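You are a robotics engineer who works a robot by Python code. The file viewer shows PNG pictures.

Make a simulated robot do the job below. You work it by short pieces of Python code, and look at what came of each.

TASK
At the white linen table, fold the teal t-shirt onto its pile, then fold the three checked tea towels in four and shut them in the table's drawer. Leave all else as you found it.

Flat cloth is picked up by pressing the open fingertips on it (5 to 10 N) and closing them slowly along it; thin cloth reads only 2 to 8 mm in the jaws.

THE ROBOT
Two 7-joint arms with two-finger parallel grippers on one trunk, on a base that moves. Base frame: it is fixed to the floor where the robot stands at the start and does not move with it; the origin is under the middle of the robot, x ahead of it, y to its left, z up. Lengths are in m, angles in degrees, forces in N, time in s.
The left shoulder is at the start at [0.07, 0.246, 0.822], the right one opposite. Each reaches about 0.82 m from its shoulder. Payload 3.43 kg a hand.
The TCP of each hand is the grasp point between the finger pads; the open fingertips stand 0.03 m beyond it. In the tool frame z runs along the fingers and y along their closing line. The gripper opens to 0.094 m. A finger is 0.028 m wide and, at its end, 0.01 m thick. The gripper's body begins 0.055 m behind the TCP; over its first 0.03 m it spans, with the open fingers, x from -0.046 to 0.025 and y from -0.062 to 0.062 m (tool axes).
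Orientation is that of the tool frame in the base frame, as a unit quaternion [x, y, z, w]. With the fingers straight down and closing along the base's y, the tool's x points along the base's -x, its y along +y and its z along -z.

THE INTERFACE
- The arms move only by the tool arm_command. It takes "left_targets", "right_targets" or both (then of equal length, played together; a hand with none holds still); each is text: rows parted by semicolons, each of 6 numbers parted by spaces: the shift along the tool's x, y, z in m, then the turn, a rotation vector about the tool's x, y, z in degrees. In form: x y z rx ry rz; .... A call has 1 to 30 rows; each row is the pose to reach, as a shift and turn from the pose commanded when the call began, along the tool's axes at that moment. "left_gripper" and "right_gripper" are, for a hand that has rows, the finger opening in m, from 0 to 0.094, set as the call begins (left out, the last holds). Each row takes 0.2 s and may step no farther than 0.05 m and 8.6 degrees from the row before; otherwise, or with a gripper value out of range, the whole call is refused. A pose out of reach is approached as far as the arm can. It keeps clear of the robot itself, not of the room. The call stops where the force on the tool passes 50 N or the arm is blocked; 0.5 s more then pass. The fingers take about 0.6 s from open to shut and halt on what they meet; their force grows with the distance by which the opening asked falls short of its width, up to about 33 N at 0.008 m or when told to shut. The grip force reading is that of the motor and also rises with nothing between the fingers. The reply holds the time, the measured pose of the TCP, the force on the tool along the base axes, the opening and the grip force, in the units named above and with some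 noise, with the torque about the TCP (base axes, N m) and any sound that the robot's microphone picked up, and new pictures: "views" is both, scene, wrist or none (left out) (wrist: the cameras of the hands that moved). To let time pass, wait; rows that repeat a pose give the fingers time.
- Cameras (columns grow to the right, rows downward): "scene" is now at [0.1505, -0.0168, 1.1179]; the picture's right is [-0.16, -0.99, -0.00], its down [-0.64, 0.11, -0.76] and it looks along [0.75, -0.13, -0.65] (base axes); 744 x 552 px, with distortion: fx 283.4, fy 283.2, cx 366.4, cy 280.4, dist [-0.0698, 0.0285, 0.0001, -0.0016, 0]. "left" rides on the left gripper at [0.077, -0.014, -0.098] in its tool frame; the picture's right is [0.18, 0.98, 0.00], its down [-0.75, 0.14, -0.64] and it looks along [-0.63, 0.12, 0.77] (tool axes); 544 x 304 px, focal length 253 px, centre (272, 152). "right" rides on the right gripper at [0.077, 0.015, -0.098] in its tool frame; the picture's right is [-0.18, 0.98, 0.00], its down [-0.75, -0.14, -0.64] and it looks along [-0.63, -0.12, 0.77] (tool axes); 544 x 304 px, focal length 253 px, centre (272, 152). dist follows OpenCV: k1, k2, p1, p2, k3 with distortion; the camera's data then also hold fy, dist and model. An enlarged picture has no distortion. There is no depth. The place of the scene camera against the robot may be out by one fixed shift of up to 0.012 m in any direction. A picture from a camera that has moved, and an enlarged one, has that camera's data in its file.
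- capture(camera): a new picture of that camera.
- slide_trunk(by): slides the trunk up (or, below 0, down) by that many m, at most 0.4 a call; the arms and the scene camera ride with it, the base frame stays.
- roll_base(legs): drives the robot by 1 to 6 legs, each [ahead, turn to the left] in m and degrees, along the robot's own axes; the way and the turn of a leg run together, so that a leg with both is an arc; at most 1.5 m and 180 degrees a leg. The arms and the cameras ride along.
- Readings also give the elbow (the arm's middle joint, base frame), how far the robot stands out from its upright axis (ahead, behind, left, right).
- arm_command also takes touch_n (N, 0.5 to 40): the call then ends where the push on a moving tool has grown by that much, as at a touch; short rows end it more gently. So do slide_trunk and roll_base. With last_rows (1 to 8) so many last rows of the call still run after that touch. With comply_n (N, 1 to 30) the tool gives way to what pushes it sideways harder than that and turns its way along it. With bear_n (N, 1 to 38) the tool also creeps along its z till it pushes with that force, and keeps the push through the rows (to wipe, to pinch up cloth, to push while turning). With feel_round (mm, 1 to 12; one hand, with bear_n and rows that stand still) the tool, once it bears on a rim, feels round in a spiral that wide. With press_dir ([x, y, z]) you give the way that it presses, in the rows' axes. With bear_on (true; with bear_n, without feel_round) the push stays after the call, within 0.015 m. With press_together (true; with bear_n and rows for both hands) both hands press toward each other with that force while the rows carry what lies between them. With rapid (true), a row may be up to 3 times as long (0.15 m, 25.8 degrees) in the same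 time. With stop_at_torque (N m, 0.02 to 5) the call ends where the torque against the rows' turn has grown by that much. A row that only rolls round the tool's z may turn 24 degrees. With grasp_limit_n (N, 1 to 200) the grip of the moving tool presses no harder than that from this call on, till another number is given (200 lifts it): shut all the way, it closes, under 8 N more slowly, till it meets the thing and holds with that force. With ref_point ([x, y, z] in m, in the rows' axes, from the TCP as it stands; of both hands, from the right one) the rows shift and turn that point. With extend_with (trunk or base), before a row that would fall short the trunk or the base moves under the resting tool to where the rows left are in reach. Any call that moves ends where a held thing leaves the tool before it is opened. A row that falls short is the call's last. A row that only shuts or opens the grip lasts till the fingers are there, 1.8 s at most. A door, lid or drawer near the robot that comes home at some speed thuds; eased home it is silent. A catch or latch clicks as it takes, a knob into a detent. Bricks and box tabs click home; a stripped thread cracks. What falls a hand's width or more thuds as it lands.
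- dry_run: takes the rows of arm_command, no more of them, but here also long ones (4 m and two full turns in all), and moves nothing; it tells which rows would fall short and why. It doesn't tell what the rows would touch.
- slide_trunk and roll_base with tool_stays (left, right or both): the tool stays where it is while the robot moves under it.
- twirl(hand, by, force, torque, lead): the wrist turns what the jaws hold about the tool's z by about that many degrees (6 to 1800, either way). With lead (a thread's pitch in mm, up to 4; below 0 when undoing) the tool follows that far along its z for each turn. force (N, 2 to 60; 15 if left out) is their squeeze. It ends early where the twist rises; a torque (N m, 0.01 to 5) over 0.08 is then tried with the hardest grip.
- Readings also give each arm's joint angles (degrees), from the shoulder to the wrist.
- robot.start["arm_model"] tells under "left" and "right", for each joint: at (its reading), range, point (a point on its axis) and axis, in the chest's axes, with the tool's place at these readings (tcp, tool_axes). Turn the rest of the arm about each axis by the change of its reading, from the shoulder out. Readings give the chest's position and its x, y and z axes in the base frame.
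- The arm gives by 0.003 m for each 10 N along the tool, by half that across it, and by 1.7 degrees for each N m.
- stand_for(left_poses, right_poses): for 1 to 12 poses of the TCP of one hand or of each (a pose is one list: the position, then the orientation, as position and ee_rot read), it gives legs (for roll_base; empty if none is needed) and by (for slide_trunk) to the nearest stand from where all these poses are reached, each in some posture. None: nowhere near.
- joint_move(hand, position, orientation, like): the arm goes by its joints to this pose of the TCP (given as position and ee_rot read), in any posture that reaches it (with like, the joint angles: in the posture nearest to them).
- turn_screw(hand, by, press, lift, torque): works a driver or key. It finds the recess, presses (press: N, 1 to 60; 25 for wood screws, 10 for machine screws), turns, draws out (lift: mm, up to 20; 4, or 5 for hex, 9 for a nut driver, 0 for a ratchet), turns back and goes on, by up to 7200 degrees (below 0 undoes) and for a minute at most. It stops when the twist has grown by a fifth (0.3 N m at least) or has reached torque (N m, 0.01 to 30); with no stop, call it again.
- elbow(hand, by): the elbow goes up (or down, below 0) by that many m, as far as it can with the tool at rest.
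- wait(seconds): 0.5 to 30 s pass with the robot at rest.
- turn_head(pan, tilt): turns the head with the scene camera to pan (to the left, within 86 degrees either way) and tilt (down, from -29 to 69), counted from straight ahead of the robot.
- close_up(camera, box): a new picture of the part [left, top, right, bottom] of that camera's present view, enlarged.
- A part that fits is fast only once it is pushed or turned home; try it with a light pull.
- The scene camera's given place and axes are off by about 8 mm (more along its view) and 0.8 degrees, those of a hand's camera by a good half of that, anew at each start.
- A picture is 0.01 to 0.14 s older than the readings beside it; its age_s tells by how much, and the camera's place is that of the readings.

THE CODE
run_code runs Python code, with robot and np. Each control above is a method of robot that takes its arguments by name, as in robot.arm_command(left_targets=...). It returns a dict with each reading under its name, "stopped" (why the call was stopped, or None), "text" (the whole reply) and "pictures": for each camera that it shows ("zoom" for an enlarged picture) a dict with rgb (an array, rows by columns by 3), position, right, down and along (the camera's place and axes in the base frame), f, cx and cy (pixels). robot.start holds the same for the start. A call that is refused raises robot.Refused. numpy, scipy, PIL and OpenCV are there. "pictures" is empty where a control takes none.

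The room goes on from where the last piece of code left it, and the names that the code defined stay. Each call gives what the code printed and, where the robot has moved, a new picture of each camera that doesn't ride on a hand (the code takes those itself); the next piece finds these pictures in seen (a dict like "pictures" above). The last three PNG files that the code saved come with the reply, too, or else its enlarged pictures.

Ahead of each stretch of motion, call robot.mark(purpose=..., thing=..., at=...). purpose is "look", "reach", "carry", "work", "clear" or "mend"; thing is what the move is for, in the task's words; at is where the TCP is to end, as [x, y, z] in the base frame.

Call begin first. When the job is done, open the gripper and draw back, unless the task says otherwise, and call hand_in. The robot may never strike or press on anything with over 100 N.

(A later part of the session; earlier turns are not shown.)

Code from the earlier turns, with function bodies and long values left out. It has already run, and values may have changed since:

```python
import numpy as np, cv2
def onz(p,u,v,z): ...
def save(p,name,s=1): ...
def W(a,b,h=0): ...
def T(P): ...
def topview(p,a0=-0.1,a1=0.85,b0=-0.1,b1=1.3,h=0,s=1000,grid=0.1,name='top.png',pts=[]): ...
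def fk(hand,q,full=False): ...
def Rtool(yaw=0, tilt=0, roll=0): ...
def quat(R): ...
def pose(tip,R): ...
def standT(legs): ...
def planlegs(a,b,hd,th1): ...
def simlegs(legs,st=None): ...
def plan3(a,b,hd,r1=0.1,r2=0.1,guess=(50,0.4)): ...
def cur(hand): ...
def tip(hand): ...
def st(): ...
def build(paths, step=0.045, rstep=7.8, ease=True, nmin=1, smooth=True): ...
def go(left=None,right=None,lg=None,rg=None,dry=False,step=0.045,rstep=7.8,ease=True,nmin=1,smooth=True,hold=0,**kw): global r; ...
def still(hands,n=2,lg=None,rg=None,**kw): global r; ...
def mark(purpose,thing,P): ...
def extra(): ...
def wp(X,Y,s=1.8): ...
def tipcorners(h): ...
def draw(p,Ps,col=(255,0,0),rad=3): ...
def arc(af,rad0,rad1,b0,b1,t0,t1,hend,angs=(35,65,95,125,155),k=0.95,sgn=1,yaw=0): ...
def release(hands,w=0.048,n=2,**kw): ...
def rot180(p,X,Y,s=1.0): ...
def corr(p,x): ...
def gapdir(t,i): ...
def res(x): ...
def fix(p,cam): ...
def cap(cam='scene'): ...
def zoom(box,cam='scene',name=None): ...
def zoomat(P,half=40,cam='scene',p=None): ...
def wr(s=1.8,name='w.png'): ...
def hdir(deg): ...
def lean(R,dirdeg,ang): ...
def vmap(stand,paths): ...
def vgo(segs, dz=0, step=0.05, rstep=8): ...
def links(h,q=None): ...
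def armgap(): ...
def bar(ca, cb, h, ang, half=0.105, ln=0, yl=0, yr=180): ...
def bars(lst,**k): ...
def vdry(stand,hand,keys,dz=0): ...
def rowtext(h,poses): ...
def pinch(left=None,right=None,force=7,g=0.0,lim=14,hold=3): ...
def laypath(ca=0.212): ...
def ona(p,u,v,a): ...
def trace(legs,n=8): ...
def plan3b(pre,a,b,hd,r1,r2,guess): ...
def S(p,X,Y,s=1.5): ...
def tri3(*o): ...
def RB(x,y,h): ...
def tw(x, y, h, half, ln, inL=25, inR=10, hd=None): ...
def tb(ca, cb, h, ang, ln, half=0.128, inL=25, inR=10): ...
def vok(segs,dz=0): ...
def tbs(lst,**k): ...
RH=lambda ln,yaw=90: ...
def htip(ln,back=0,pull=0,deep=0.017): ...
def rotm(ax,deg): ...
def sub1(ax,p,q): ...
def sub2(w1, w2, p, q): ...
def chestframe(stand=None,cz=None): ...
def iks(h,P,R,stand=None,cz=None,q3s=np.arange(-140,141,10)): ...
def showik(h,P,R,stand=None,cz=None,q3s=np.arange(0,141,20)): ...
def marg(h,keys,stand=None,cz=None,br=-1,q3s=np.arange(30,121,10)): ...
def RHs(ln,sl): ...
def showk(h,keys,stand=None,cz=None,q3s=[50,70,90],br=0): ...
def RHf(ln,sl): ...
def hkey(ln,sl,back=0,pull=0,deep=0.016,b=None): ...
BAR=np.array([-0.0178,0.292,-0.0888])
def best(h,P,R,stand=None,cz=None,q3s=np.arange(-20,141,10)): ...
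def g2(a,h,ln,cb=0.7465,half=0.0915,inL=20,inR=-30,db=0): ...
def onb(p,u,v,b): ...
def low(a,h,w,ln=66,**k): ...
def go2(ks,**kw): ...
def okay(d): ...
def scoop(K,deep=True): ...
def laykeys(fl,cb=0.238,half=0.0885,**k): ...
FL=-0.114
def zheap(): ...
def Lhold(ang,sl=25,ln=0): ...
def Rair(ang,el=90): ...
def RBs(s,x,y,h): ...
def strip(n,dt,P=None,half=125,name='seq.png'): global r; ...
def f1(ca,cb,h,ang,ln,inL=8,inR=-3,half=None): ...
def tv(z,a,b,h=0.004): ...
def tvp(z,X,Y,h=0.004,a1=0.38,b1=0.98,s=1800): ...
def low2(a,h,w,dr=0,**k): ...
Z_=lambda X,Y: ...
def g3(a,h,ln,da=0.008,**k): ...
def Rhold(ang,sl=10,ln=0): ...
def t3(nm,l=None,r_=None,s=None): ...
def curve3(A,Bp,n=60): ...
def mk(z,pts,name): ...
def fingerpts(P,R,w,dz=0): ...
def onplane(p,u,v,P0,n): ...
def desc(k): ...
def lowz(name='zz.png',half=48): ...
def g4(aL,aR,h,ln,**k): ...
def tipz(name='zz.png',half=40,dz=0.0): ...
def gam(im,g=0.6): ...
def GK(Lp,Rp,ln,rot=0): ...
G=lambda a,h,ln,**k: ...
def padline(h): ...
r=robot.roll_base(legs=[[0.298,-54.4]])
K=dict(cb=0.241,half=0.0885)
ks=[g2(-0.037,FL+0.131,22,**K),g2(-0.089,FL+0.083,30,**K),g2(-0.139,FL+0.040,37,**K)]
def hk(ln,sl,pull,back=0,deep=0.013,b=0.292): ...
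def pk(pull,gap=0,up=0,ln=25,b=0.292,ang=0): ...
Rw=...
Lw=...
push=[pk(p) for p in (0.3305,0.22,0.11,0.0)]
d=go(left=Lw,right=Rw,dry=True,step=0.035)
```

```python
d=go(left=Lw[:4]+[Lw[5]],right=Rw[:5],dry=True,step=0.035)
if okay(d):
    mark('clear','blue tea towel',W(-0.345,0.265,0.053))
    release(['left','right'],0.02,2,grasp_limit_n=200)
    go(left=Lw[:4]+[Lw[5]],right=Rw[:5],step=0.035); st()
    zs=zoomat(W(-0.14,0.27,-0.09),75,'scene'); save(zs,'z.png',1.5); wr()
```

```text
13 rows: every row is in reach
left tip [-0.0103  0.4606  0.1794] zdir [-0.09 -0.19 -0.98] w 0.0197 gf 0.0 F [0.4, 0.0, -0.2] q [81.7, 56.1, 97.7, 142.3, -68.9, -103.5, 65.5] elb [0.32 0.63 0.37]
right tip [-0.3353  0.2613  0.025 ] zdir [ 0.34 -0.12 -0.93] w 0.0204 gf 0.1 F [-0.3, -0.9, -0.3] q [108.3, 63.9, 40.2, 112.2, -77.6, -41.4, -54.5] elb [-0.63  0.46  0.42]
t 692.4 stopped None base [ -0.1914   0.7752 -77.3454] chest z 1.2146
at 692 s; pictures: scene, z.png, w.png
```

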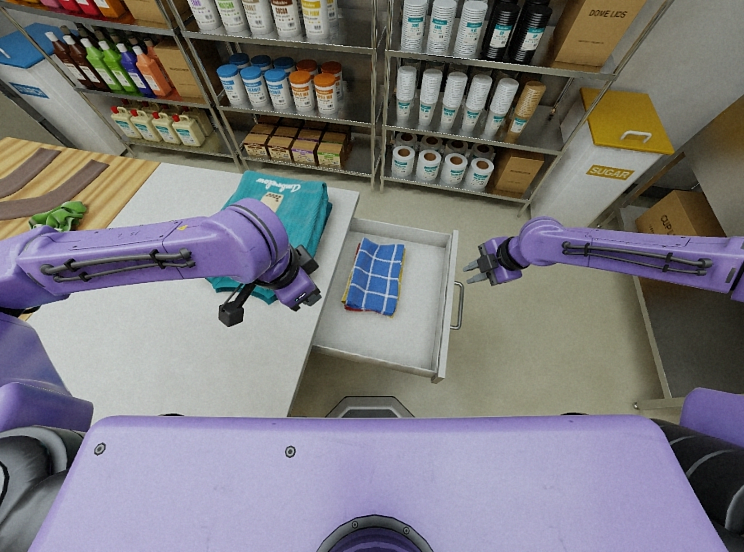

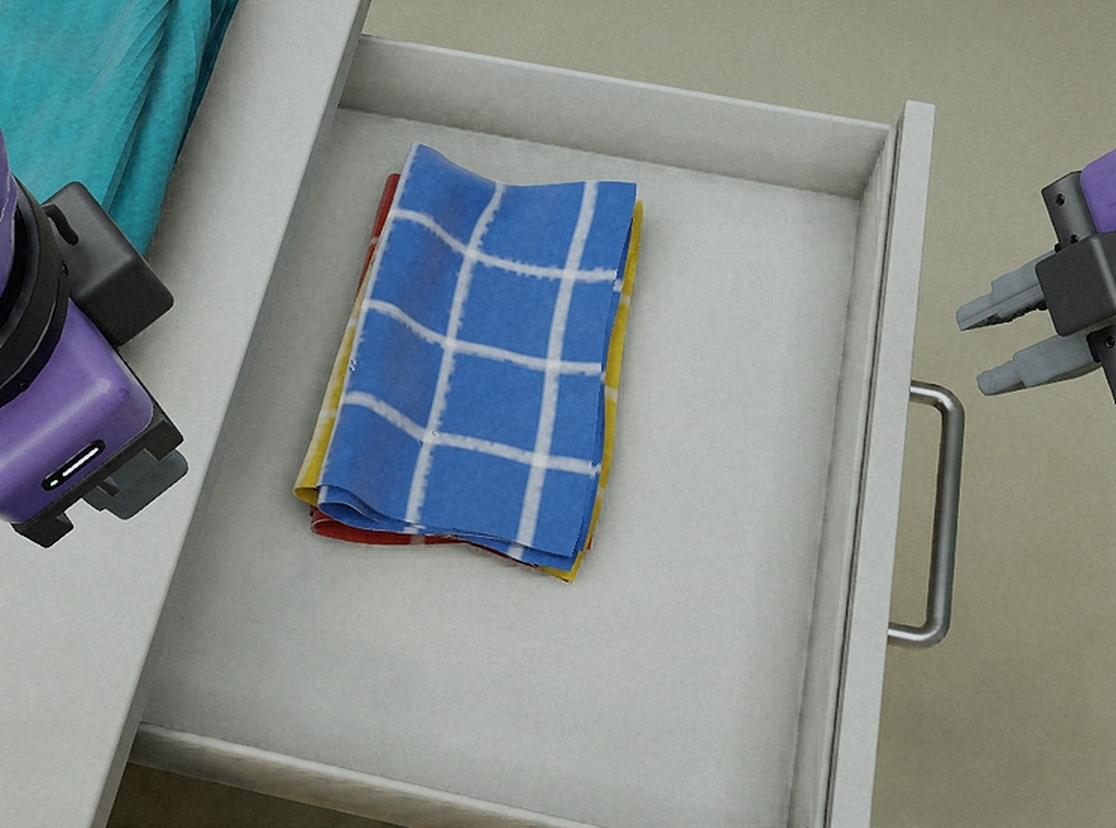

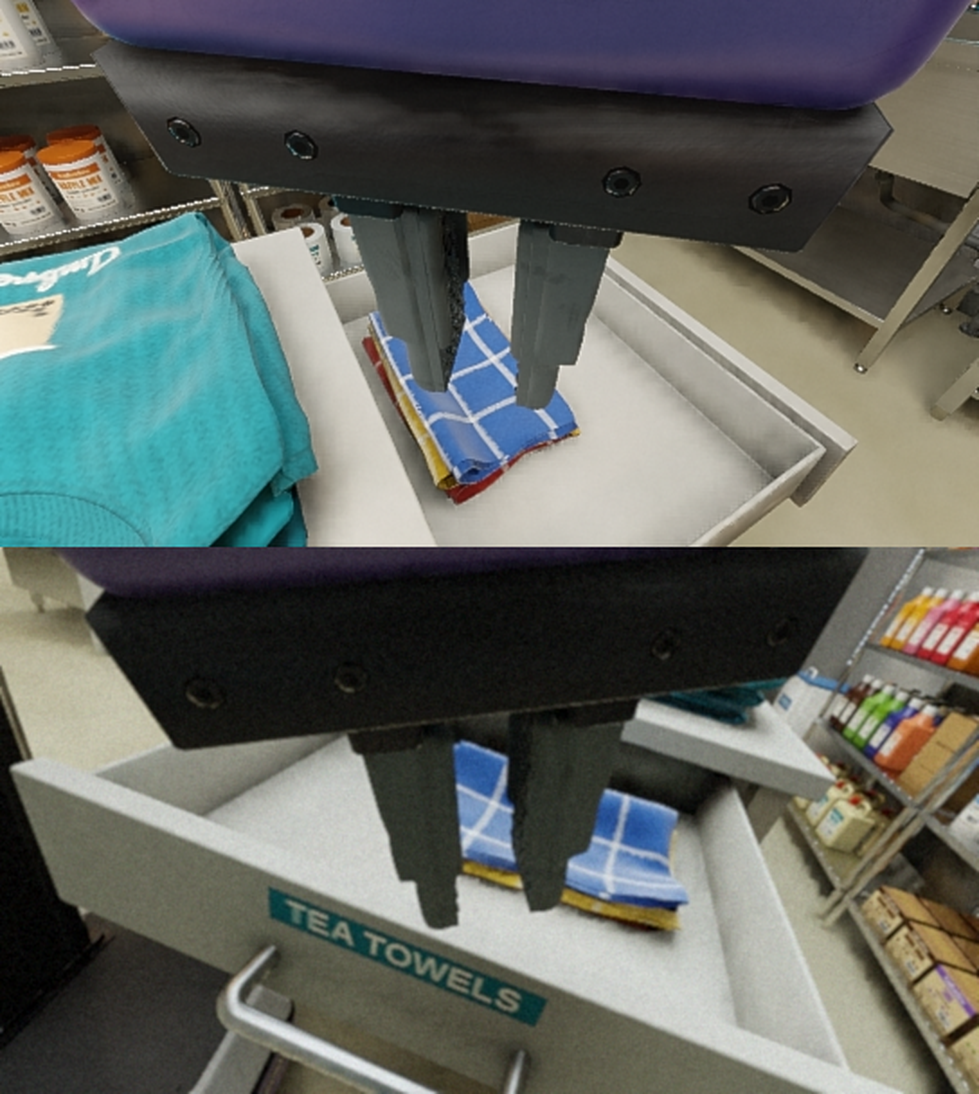

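```python
print('blue far fold corner',end=' '); tri3(S(zs,417,144),wp(675,810),wp(372,312))
print('blue near fold corner',end=' '); tri3(S(zs,322,487),wp(455,470))
print('blue far open corner',end=' '); tri3(S(zs,636,183),wp(688,902))
print('handle bend',end=' '); tri3(S(zs,933,632),wp(232,1008))
print('post at plate',end=' '); tri3(S(zs,905,390),wp(519,1056))
for u,v in [(951,430),(944,520),(938,600)]: print(T(onz(*S(zs,u,v),0.82+BAR[2])))
for X,Y in [(280,1037),(350,1066),(400,1088)]: print(T(onz(*wp(X,Y),0.82+BAR[2])))
print('expected bar a',BAR[0]-0.3305)
```

```text
blue far fold corner [-0.0338  0.1379 -0.0617] [0.0049 0.0023 0.0027]
blue near fold corner [-0.0331  0.3516 -0.0702] [0.0042 0.0042]
blue far open corner [-0.1591  0.1307 -0.0708] [0.004 0.004]
handle bend [-0.3473  0.3544 -0.0856] [0.0036 0.0036]
post at plate [-0.32    0.2243 -0.0788] [0.0018 0.0018]
[-0.3472  0.2356 -0.0888]
[-0.3469  0.2887 -0.0888]
[-0.3467  0.3333 -0.0888]
[-0.3517  0.3305 -0.0888]
[-0.3508  0.2958 -0.0888]
[-0.3507  0.2714 -0.0888]
expected bar a -0.3483
at 692 s; pictures: none, as the robot has not moved
```

```python
ap=[pk(0.3305,0.03,0.06,23,0.285,8),pk(0.3305,0.007)]
d=go(right=ap+[pk(0.0)],dry=True)
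if okay(d):
    mark('reach','drawer handle',pk(0.3305,0.007)[0]-0.03*pk(0)[1][:,2])
    go(right=ap,step=0.035); st()
    if not r['stopped']:
        mark('work','drawer',pk(0)[0]-0.03*pk(0)[1][:,2])
        go(right=[pk(0.028)],step=0.03); st()
        if not r['stopped']:
            go(right=[pk(-0.008)],step=0.005,ease=False,touch_n=10); st(); print(r['text'][:700])
    wr()
```

```text
14 rows: every row is in reach
left tip [-0.0103  0.4607  0.1794] zdir [-0.09 -0.19 -0.98] w 0.0197 gf 0.1 F [0.3, 0.0, -0.1] q [81.5, 56.0, 97.5, 142.3, -69.2, -103.5, 65.5] elb [0.32 0.63 0.37]
right tip [-0.3669  0.2922 -0.111 ] zdir [ 0.42 -0.   -0.91] w 0.0204 gf 0.0 F [-0.5, -0.1, -0.1] q [83.0, 57.5, 43.9, 92.9, -53.5, -26.0, -63.7] elb [-0.61  0.44  0.35]
t 694.4 stopped None base [ -0.1914   0.7752 -77.3454] chest z 1.2157
left tip [-0.0107  0.4597  0.1791] zdir [-0.09 -0.19 -0.98] w 0.0197 gf 0.1 F [0.3, -0.4, -0.4] q [81.7, 56.0, 97.6, 142.3, -68.8, -103.6, 65.6] elb [0.32 0.63 0.37]
right tip [-0.0601  0.2927 -0.1126] zdir [ 0.42  0.   -0.91] w 0.0202 gf 0.1 F [-6.2, -0.5, -5.9] q [83.7, 4.5, 39.5, 71.5, -51.9, -19.2, -27.3] elb [-0.36  0.37  0.34]
t 697.3 stopped None base [ -0.1914   0.7752 -77.3454] chest z 1.2144
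STOPPED stopped in row 8 (right hand): the force on the tool changed by as much as was asked; the commanded pose now lies on the row's line, as far along as the tool got
left tip [-0.01    0.4608  0.1793] zdir [-0.09 -0.19 -0.98] w 0.0197 gf 0.1 F [0.0, -0.3, 0.4] q [81.7, 56.0, 97.6, 142.3, -68.9, -103.5, 65.6] elb [0.32 0.63 0.37]
right tip [-0.0313  0.2927 -0.1118] zdir [ 0.41  0.01 -0.91] w 0.0204 gf 0.0 F [-3.2, -0.1, -0.2] q [81.7, 0.2, 41.0, 65.6, -49.4, -22.7, -26.8] elb [-0.34  0.38  0.33]
t 699.6 stopped stopped in row 8 (right hand): the force on the tool changed by as much as was asked; the commanded pose now lies on the row's line, as far along as the tool got base [ -0.1914   0.7751 -77.3454] chest z 1.2146
time: 699.6
left_position: [0.6719, 0.0572, 1.0286]
left_ee_rot: [0.95, 0.295, -0.091, 0.055]
left_force: [0.0, -0.3, 0.4]
left_wrist_torque: [0.03, 0.01, 0.0]
left_width: 0.0197
left_grip_force: 0.1
left_joint angles: [81.7, 56.0, 97.6, 142.3, -68.9, -103.5, 65.6]
left_elbow: [1.032, 0.125, 1.192]
right_position: [0.5906, -0.1009, 0.7355]
right_ee_rot: [0.129, 0.969, -0.026, 0.21]
right_force: [-3.2, -0.1, -0.2]
right_wrist_torque: [0.04, -0.08, 0.08]
right_width: 0.0204
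right_grip_force: 0.0
right_joint angles: [81.7, 0.2, 41.0, 65.6, -49.4, -22.7, -26.8]
right_elbow: [0.33, 0.06, 1.151]
right joints allow a turn about the tool's z of: [270.0, -160.0]
trunk travel left (down, up): [-0.795,
at 700 s; pictures: scene, w.png
```

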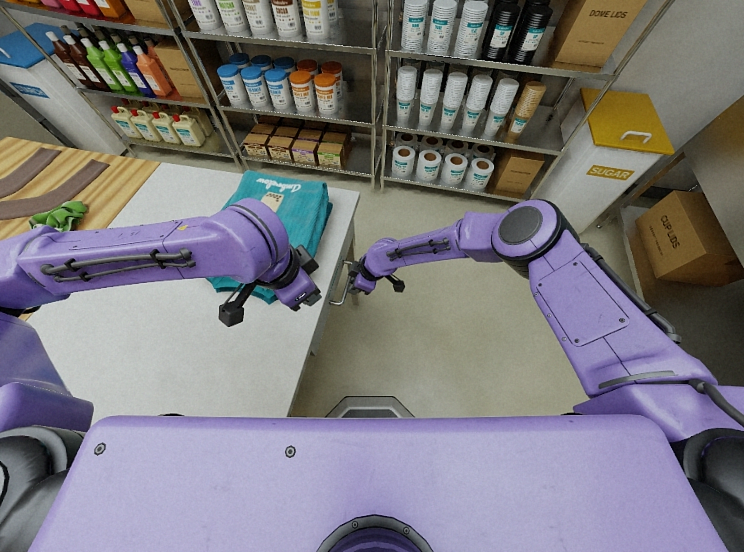

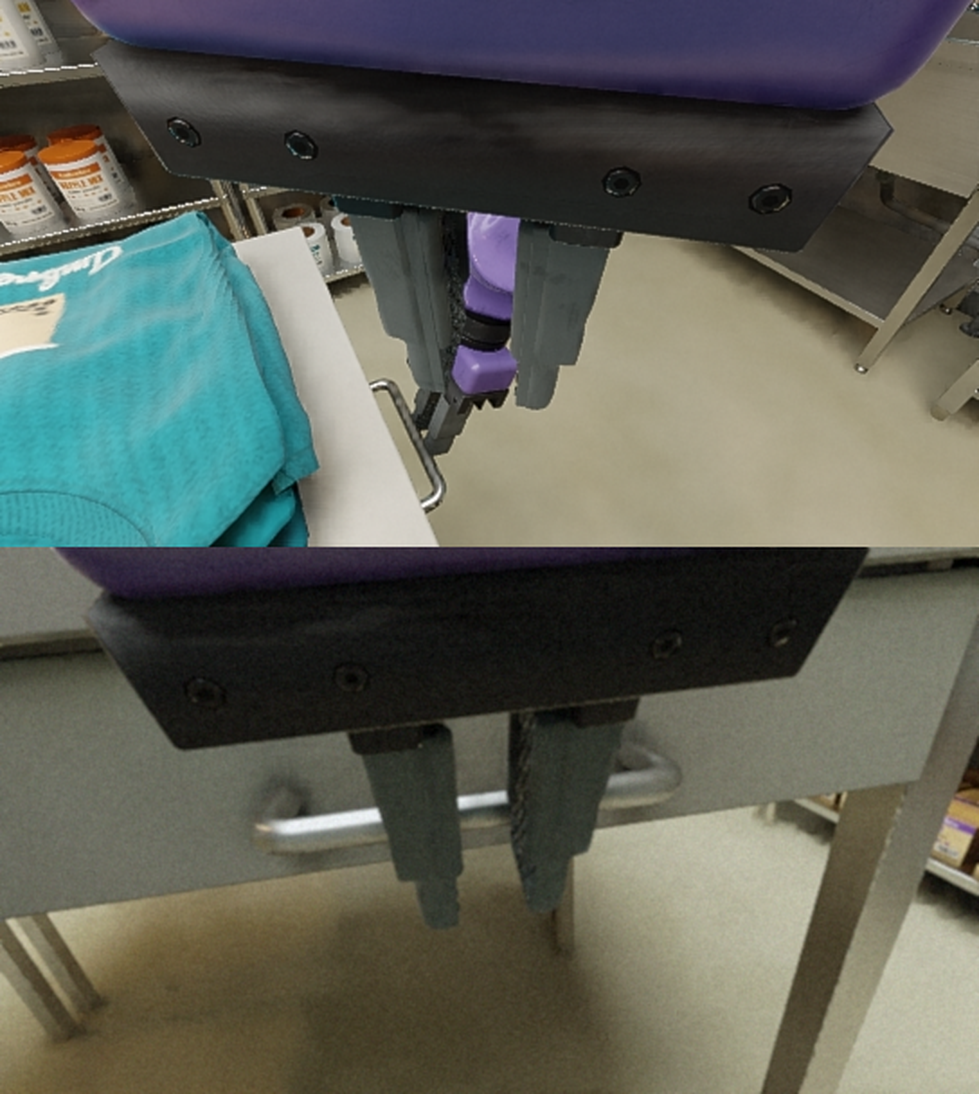

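```python
for X,Y in [(300,832),(350,825),(485,808),(630,788)]: print('R cam bar',T(onz(*wp(X,Y),0.82+BAR[2])))
for X,Y in [(400,402),(418,440),(436,478)]: print('L cam bar',T(onz(*wp(X,Y),0.82+BAR[2])))
Rb=[pk(0,0.05,0.012),(W(-0.17,0.30,-0.01),lean(Rtool(0),0,22)),(W(-0.24,0.33,0.09),lean(Rtool(-5),0,18))]
Pl,Rl=cur('left'); Lb=[(tip('left')+v,Rl) for v in (W(0,0,0.004)-W(0,0,0),W(0,0,0.014)-W(0,0,0),W(0,0,0.025)-W(0,0,0))]
d=go(left=Lb,right=Rb,dry=True)
if okay(d):
    mark('clear','drawer',Rb[-1][0]-0.03*Rb[-1][1][:,2])
    go(left=Lb,right=Rb,lg=0.07,rg=0.07,step=0.04); st(); wr()
    zs=zoomat(W(0.1,0.27,0.0),110,'scene'); save(zs,'z.png',1.5)
```

```text
R cam bar [-0.0217  0.3498 -0.0888]
R cam bar [-0.0218  0.3344 -0.0888]
R cam bar [-0.0236  0.2913 -0.0888]
R cam bar [-0.0242  0.2421 -0.0888]
L cam bar [-0.0209  0.2548 -0.0888]
L cam bar [-0.0202  0.3032 -0.0888]
L cam bar [-0.0195  0.3449 -0.0888]
8 rows: every row is in reach
left tip [-0.0098  0.4602  0.2039] zdir [-0.09 -0.19 -0.98] w 0.0697 gf 0.0 F [0.3, -0.6, -0.4] q [86.1, 55.9, 98.9, 142.0, -62.7, -105.1, 66.3] elb [0.32 0.63 0.39]
right tip [-0.24    0.3299  0.0892] zdir [ 0.31 -0.   -0.95] w 0.0699 gf 0.0 F [-0.6, -0.9, 0.0] q [134.0, 30.3, 21.5, 122.9, -49.2, -25.5, -19.5] elb [-0.51  0.42  0.55]
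t 702.0 stopped None base [ -0.1914   0.7752 -77.3454] chest z 1.2151
at 702 s; pictures: scene, w.png, z.png
```

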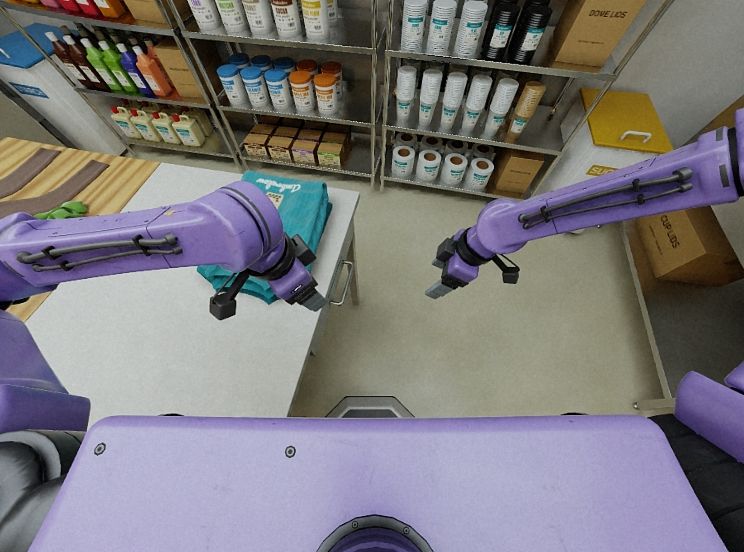

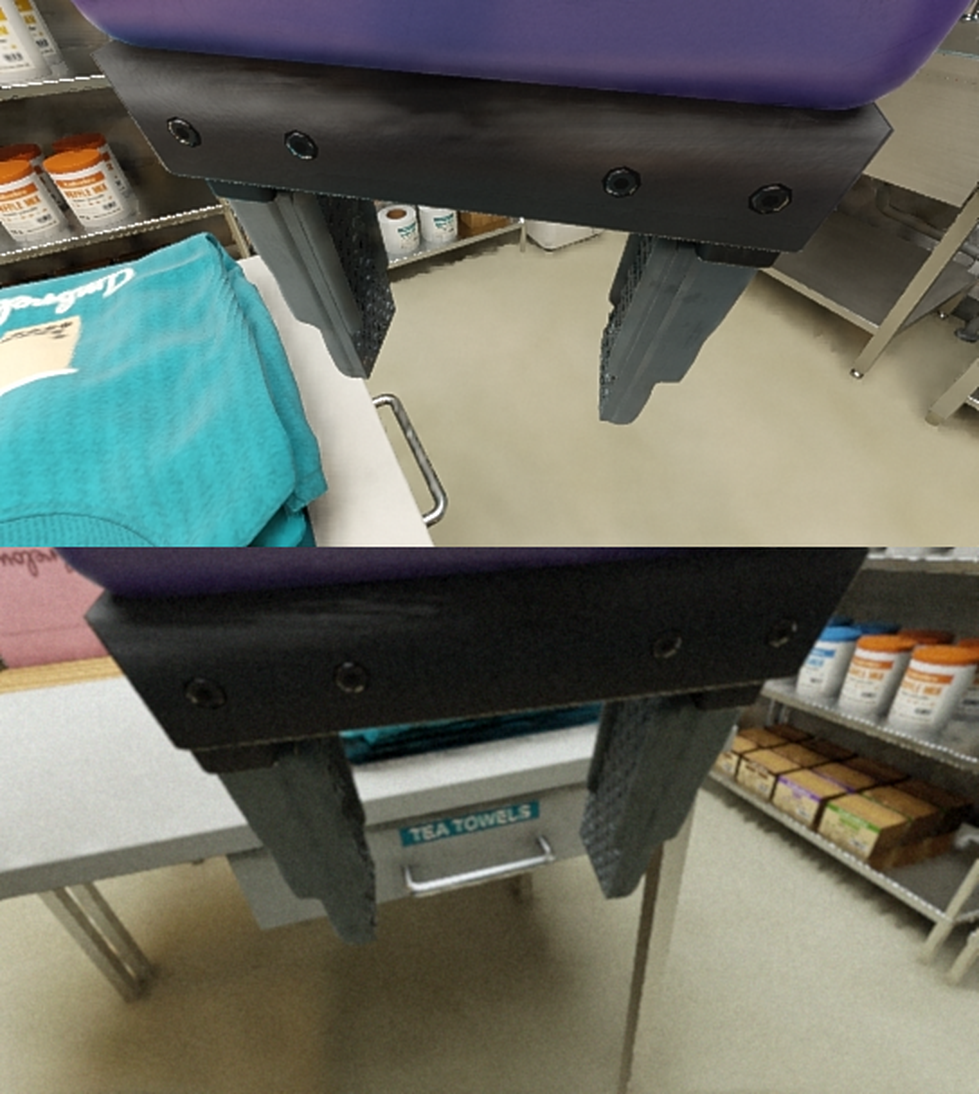

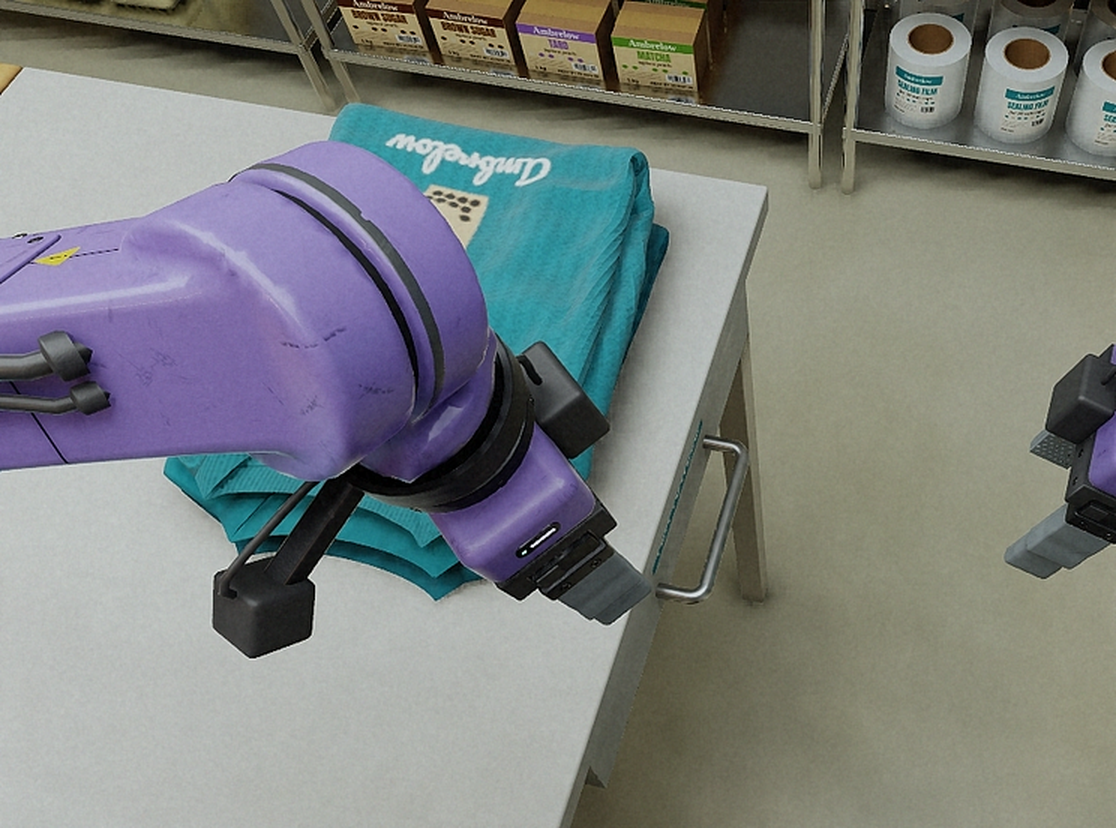

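```python
for u,v in [(738,475),(724,525),(709,575)]: print('scene bar',T(onz(*S(zs,u,v),0.82+BAR[2])),' (open it read -0.347; opened by 0.3305)')
p0=robot.start['pictures']['scene']; save(p0['rgb'],'start.png',1.4)
print(r['right_force'],r['left_force'])
```

```text
scene bar [-0.0185  0.2405 -0.0888]  (open it read -0.347; opened by 0.3305)
scene bar [-0.0187  0.2882 -0.0888]  (open it read -0.347; opened by 0.3305)
scene bar [-0.0182  0.3335 -0.0888]  (open it read -0.347; opened by 0.3305)
[-0.6, -0.9, 0.0] [0.3, -0.6, -0.4]
at 702 s; pictures: start.png
```

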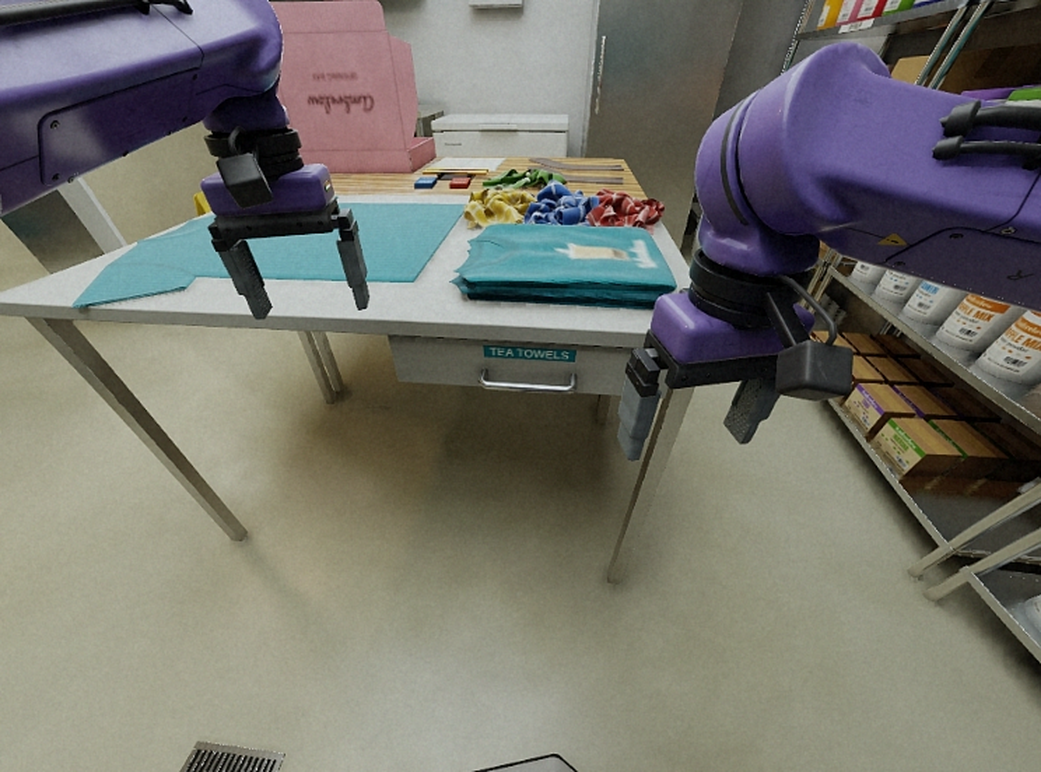

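Request:
hand_in()

```text
Handed in.
```

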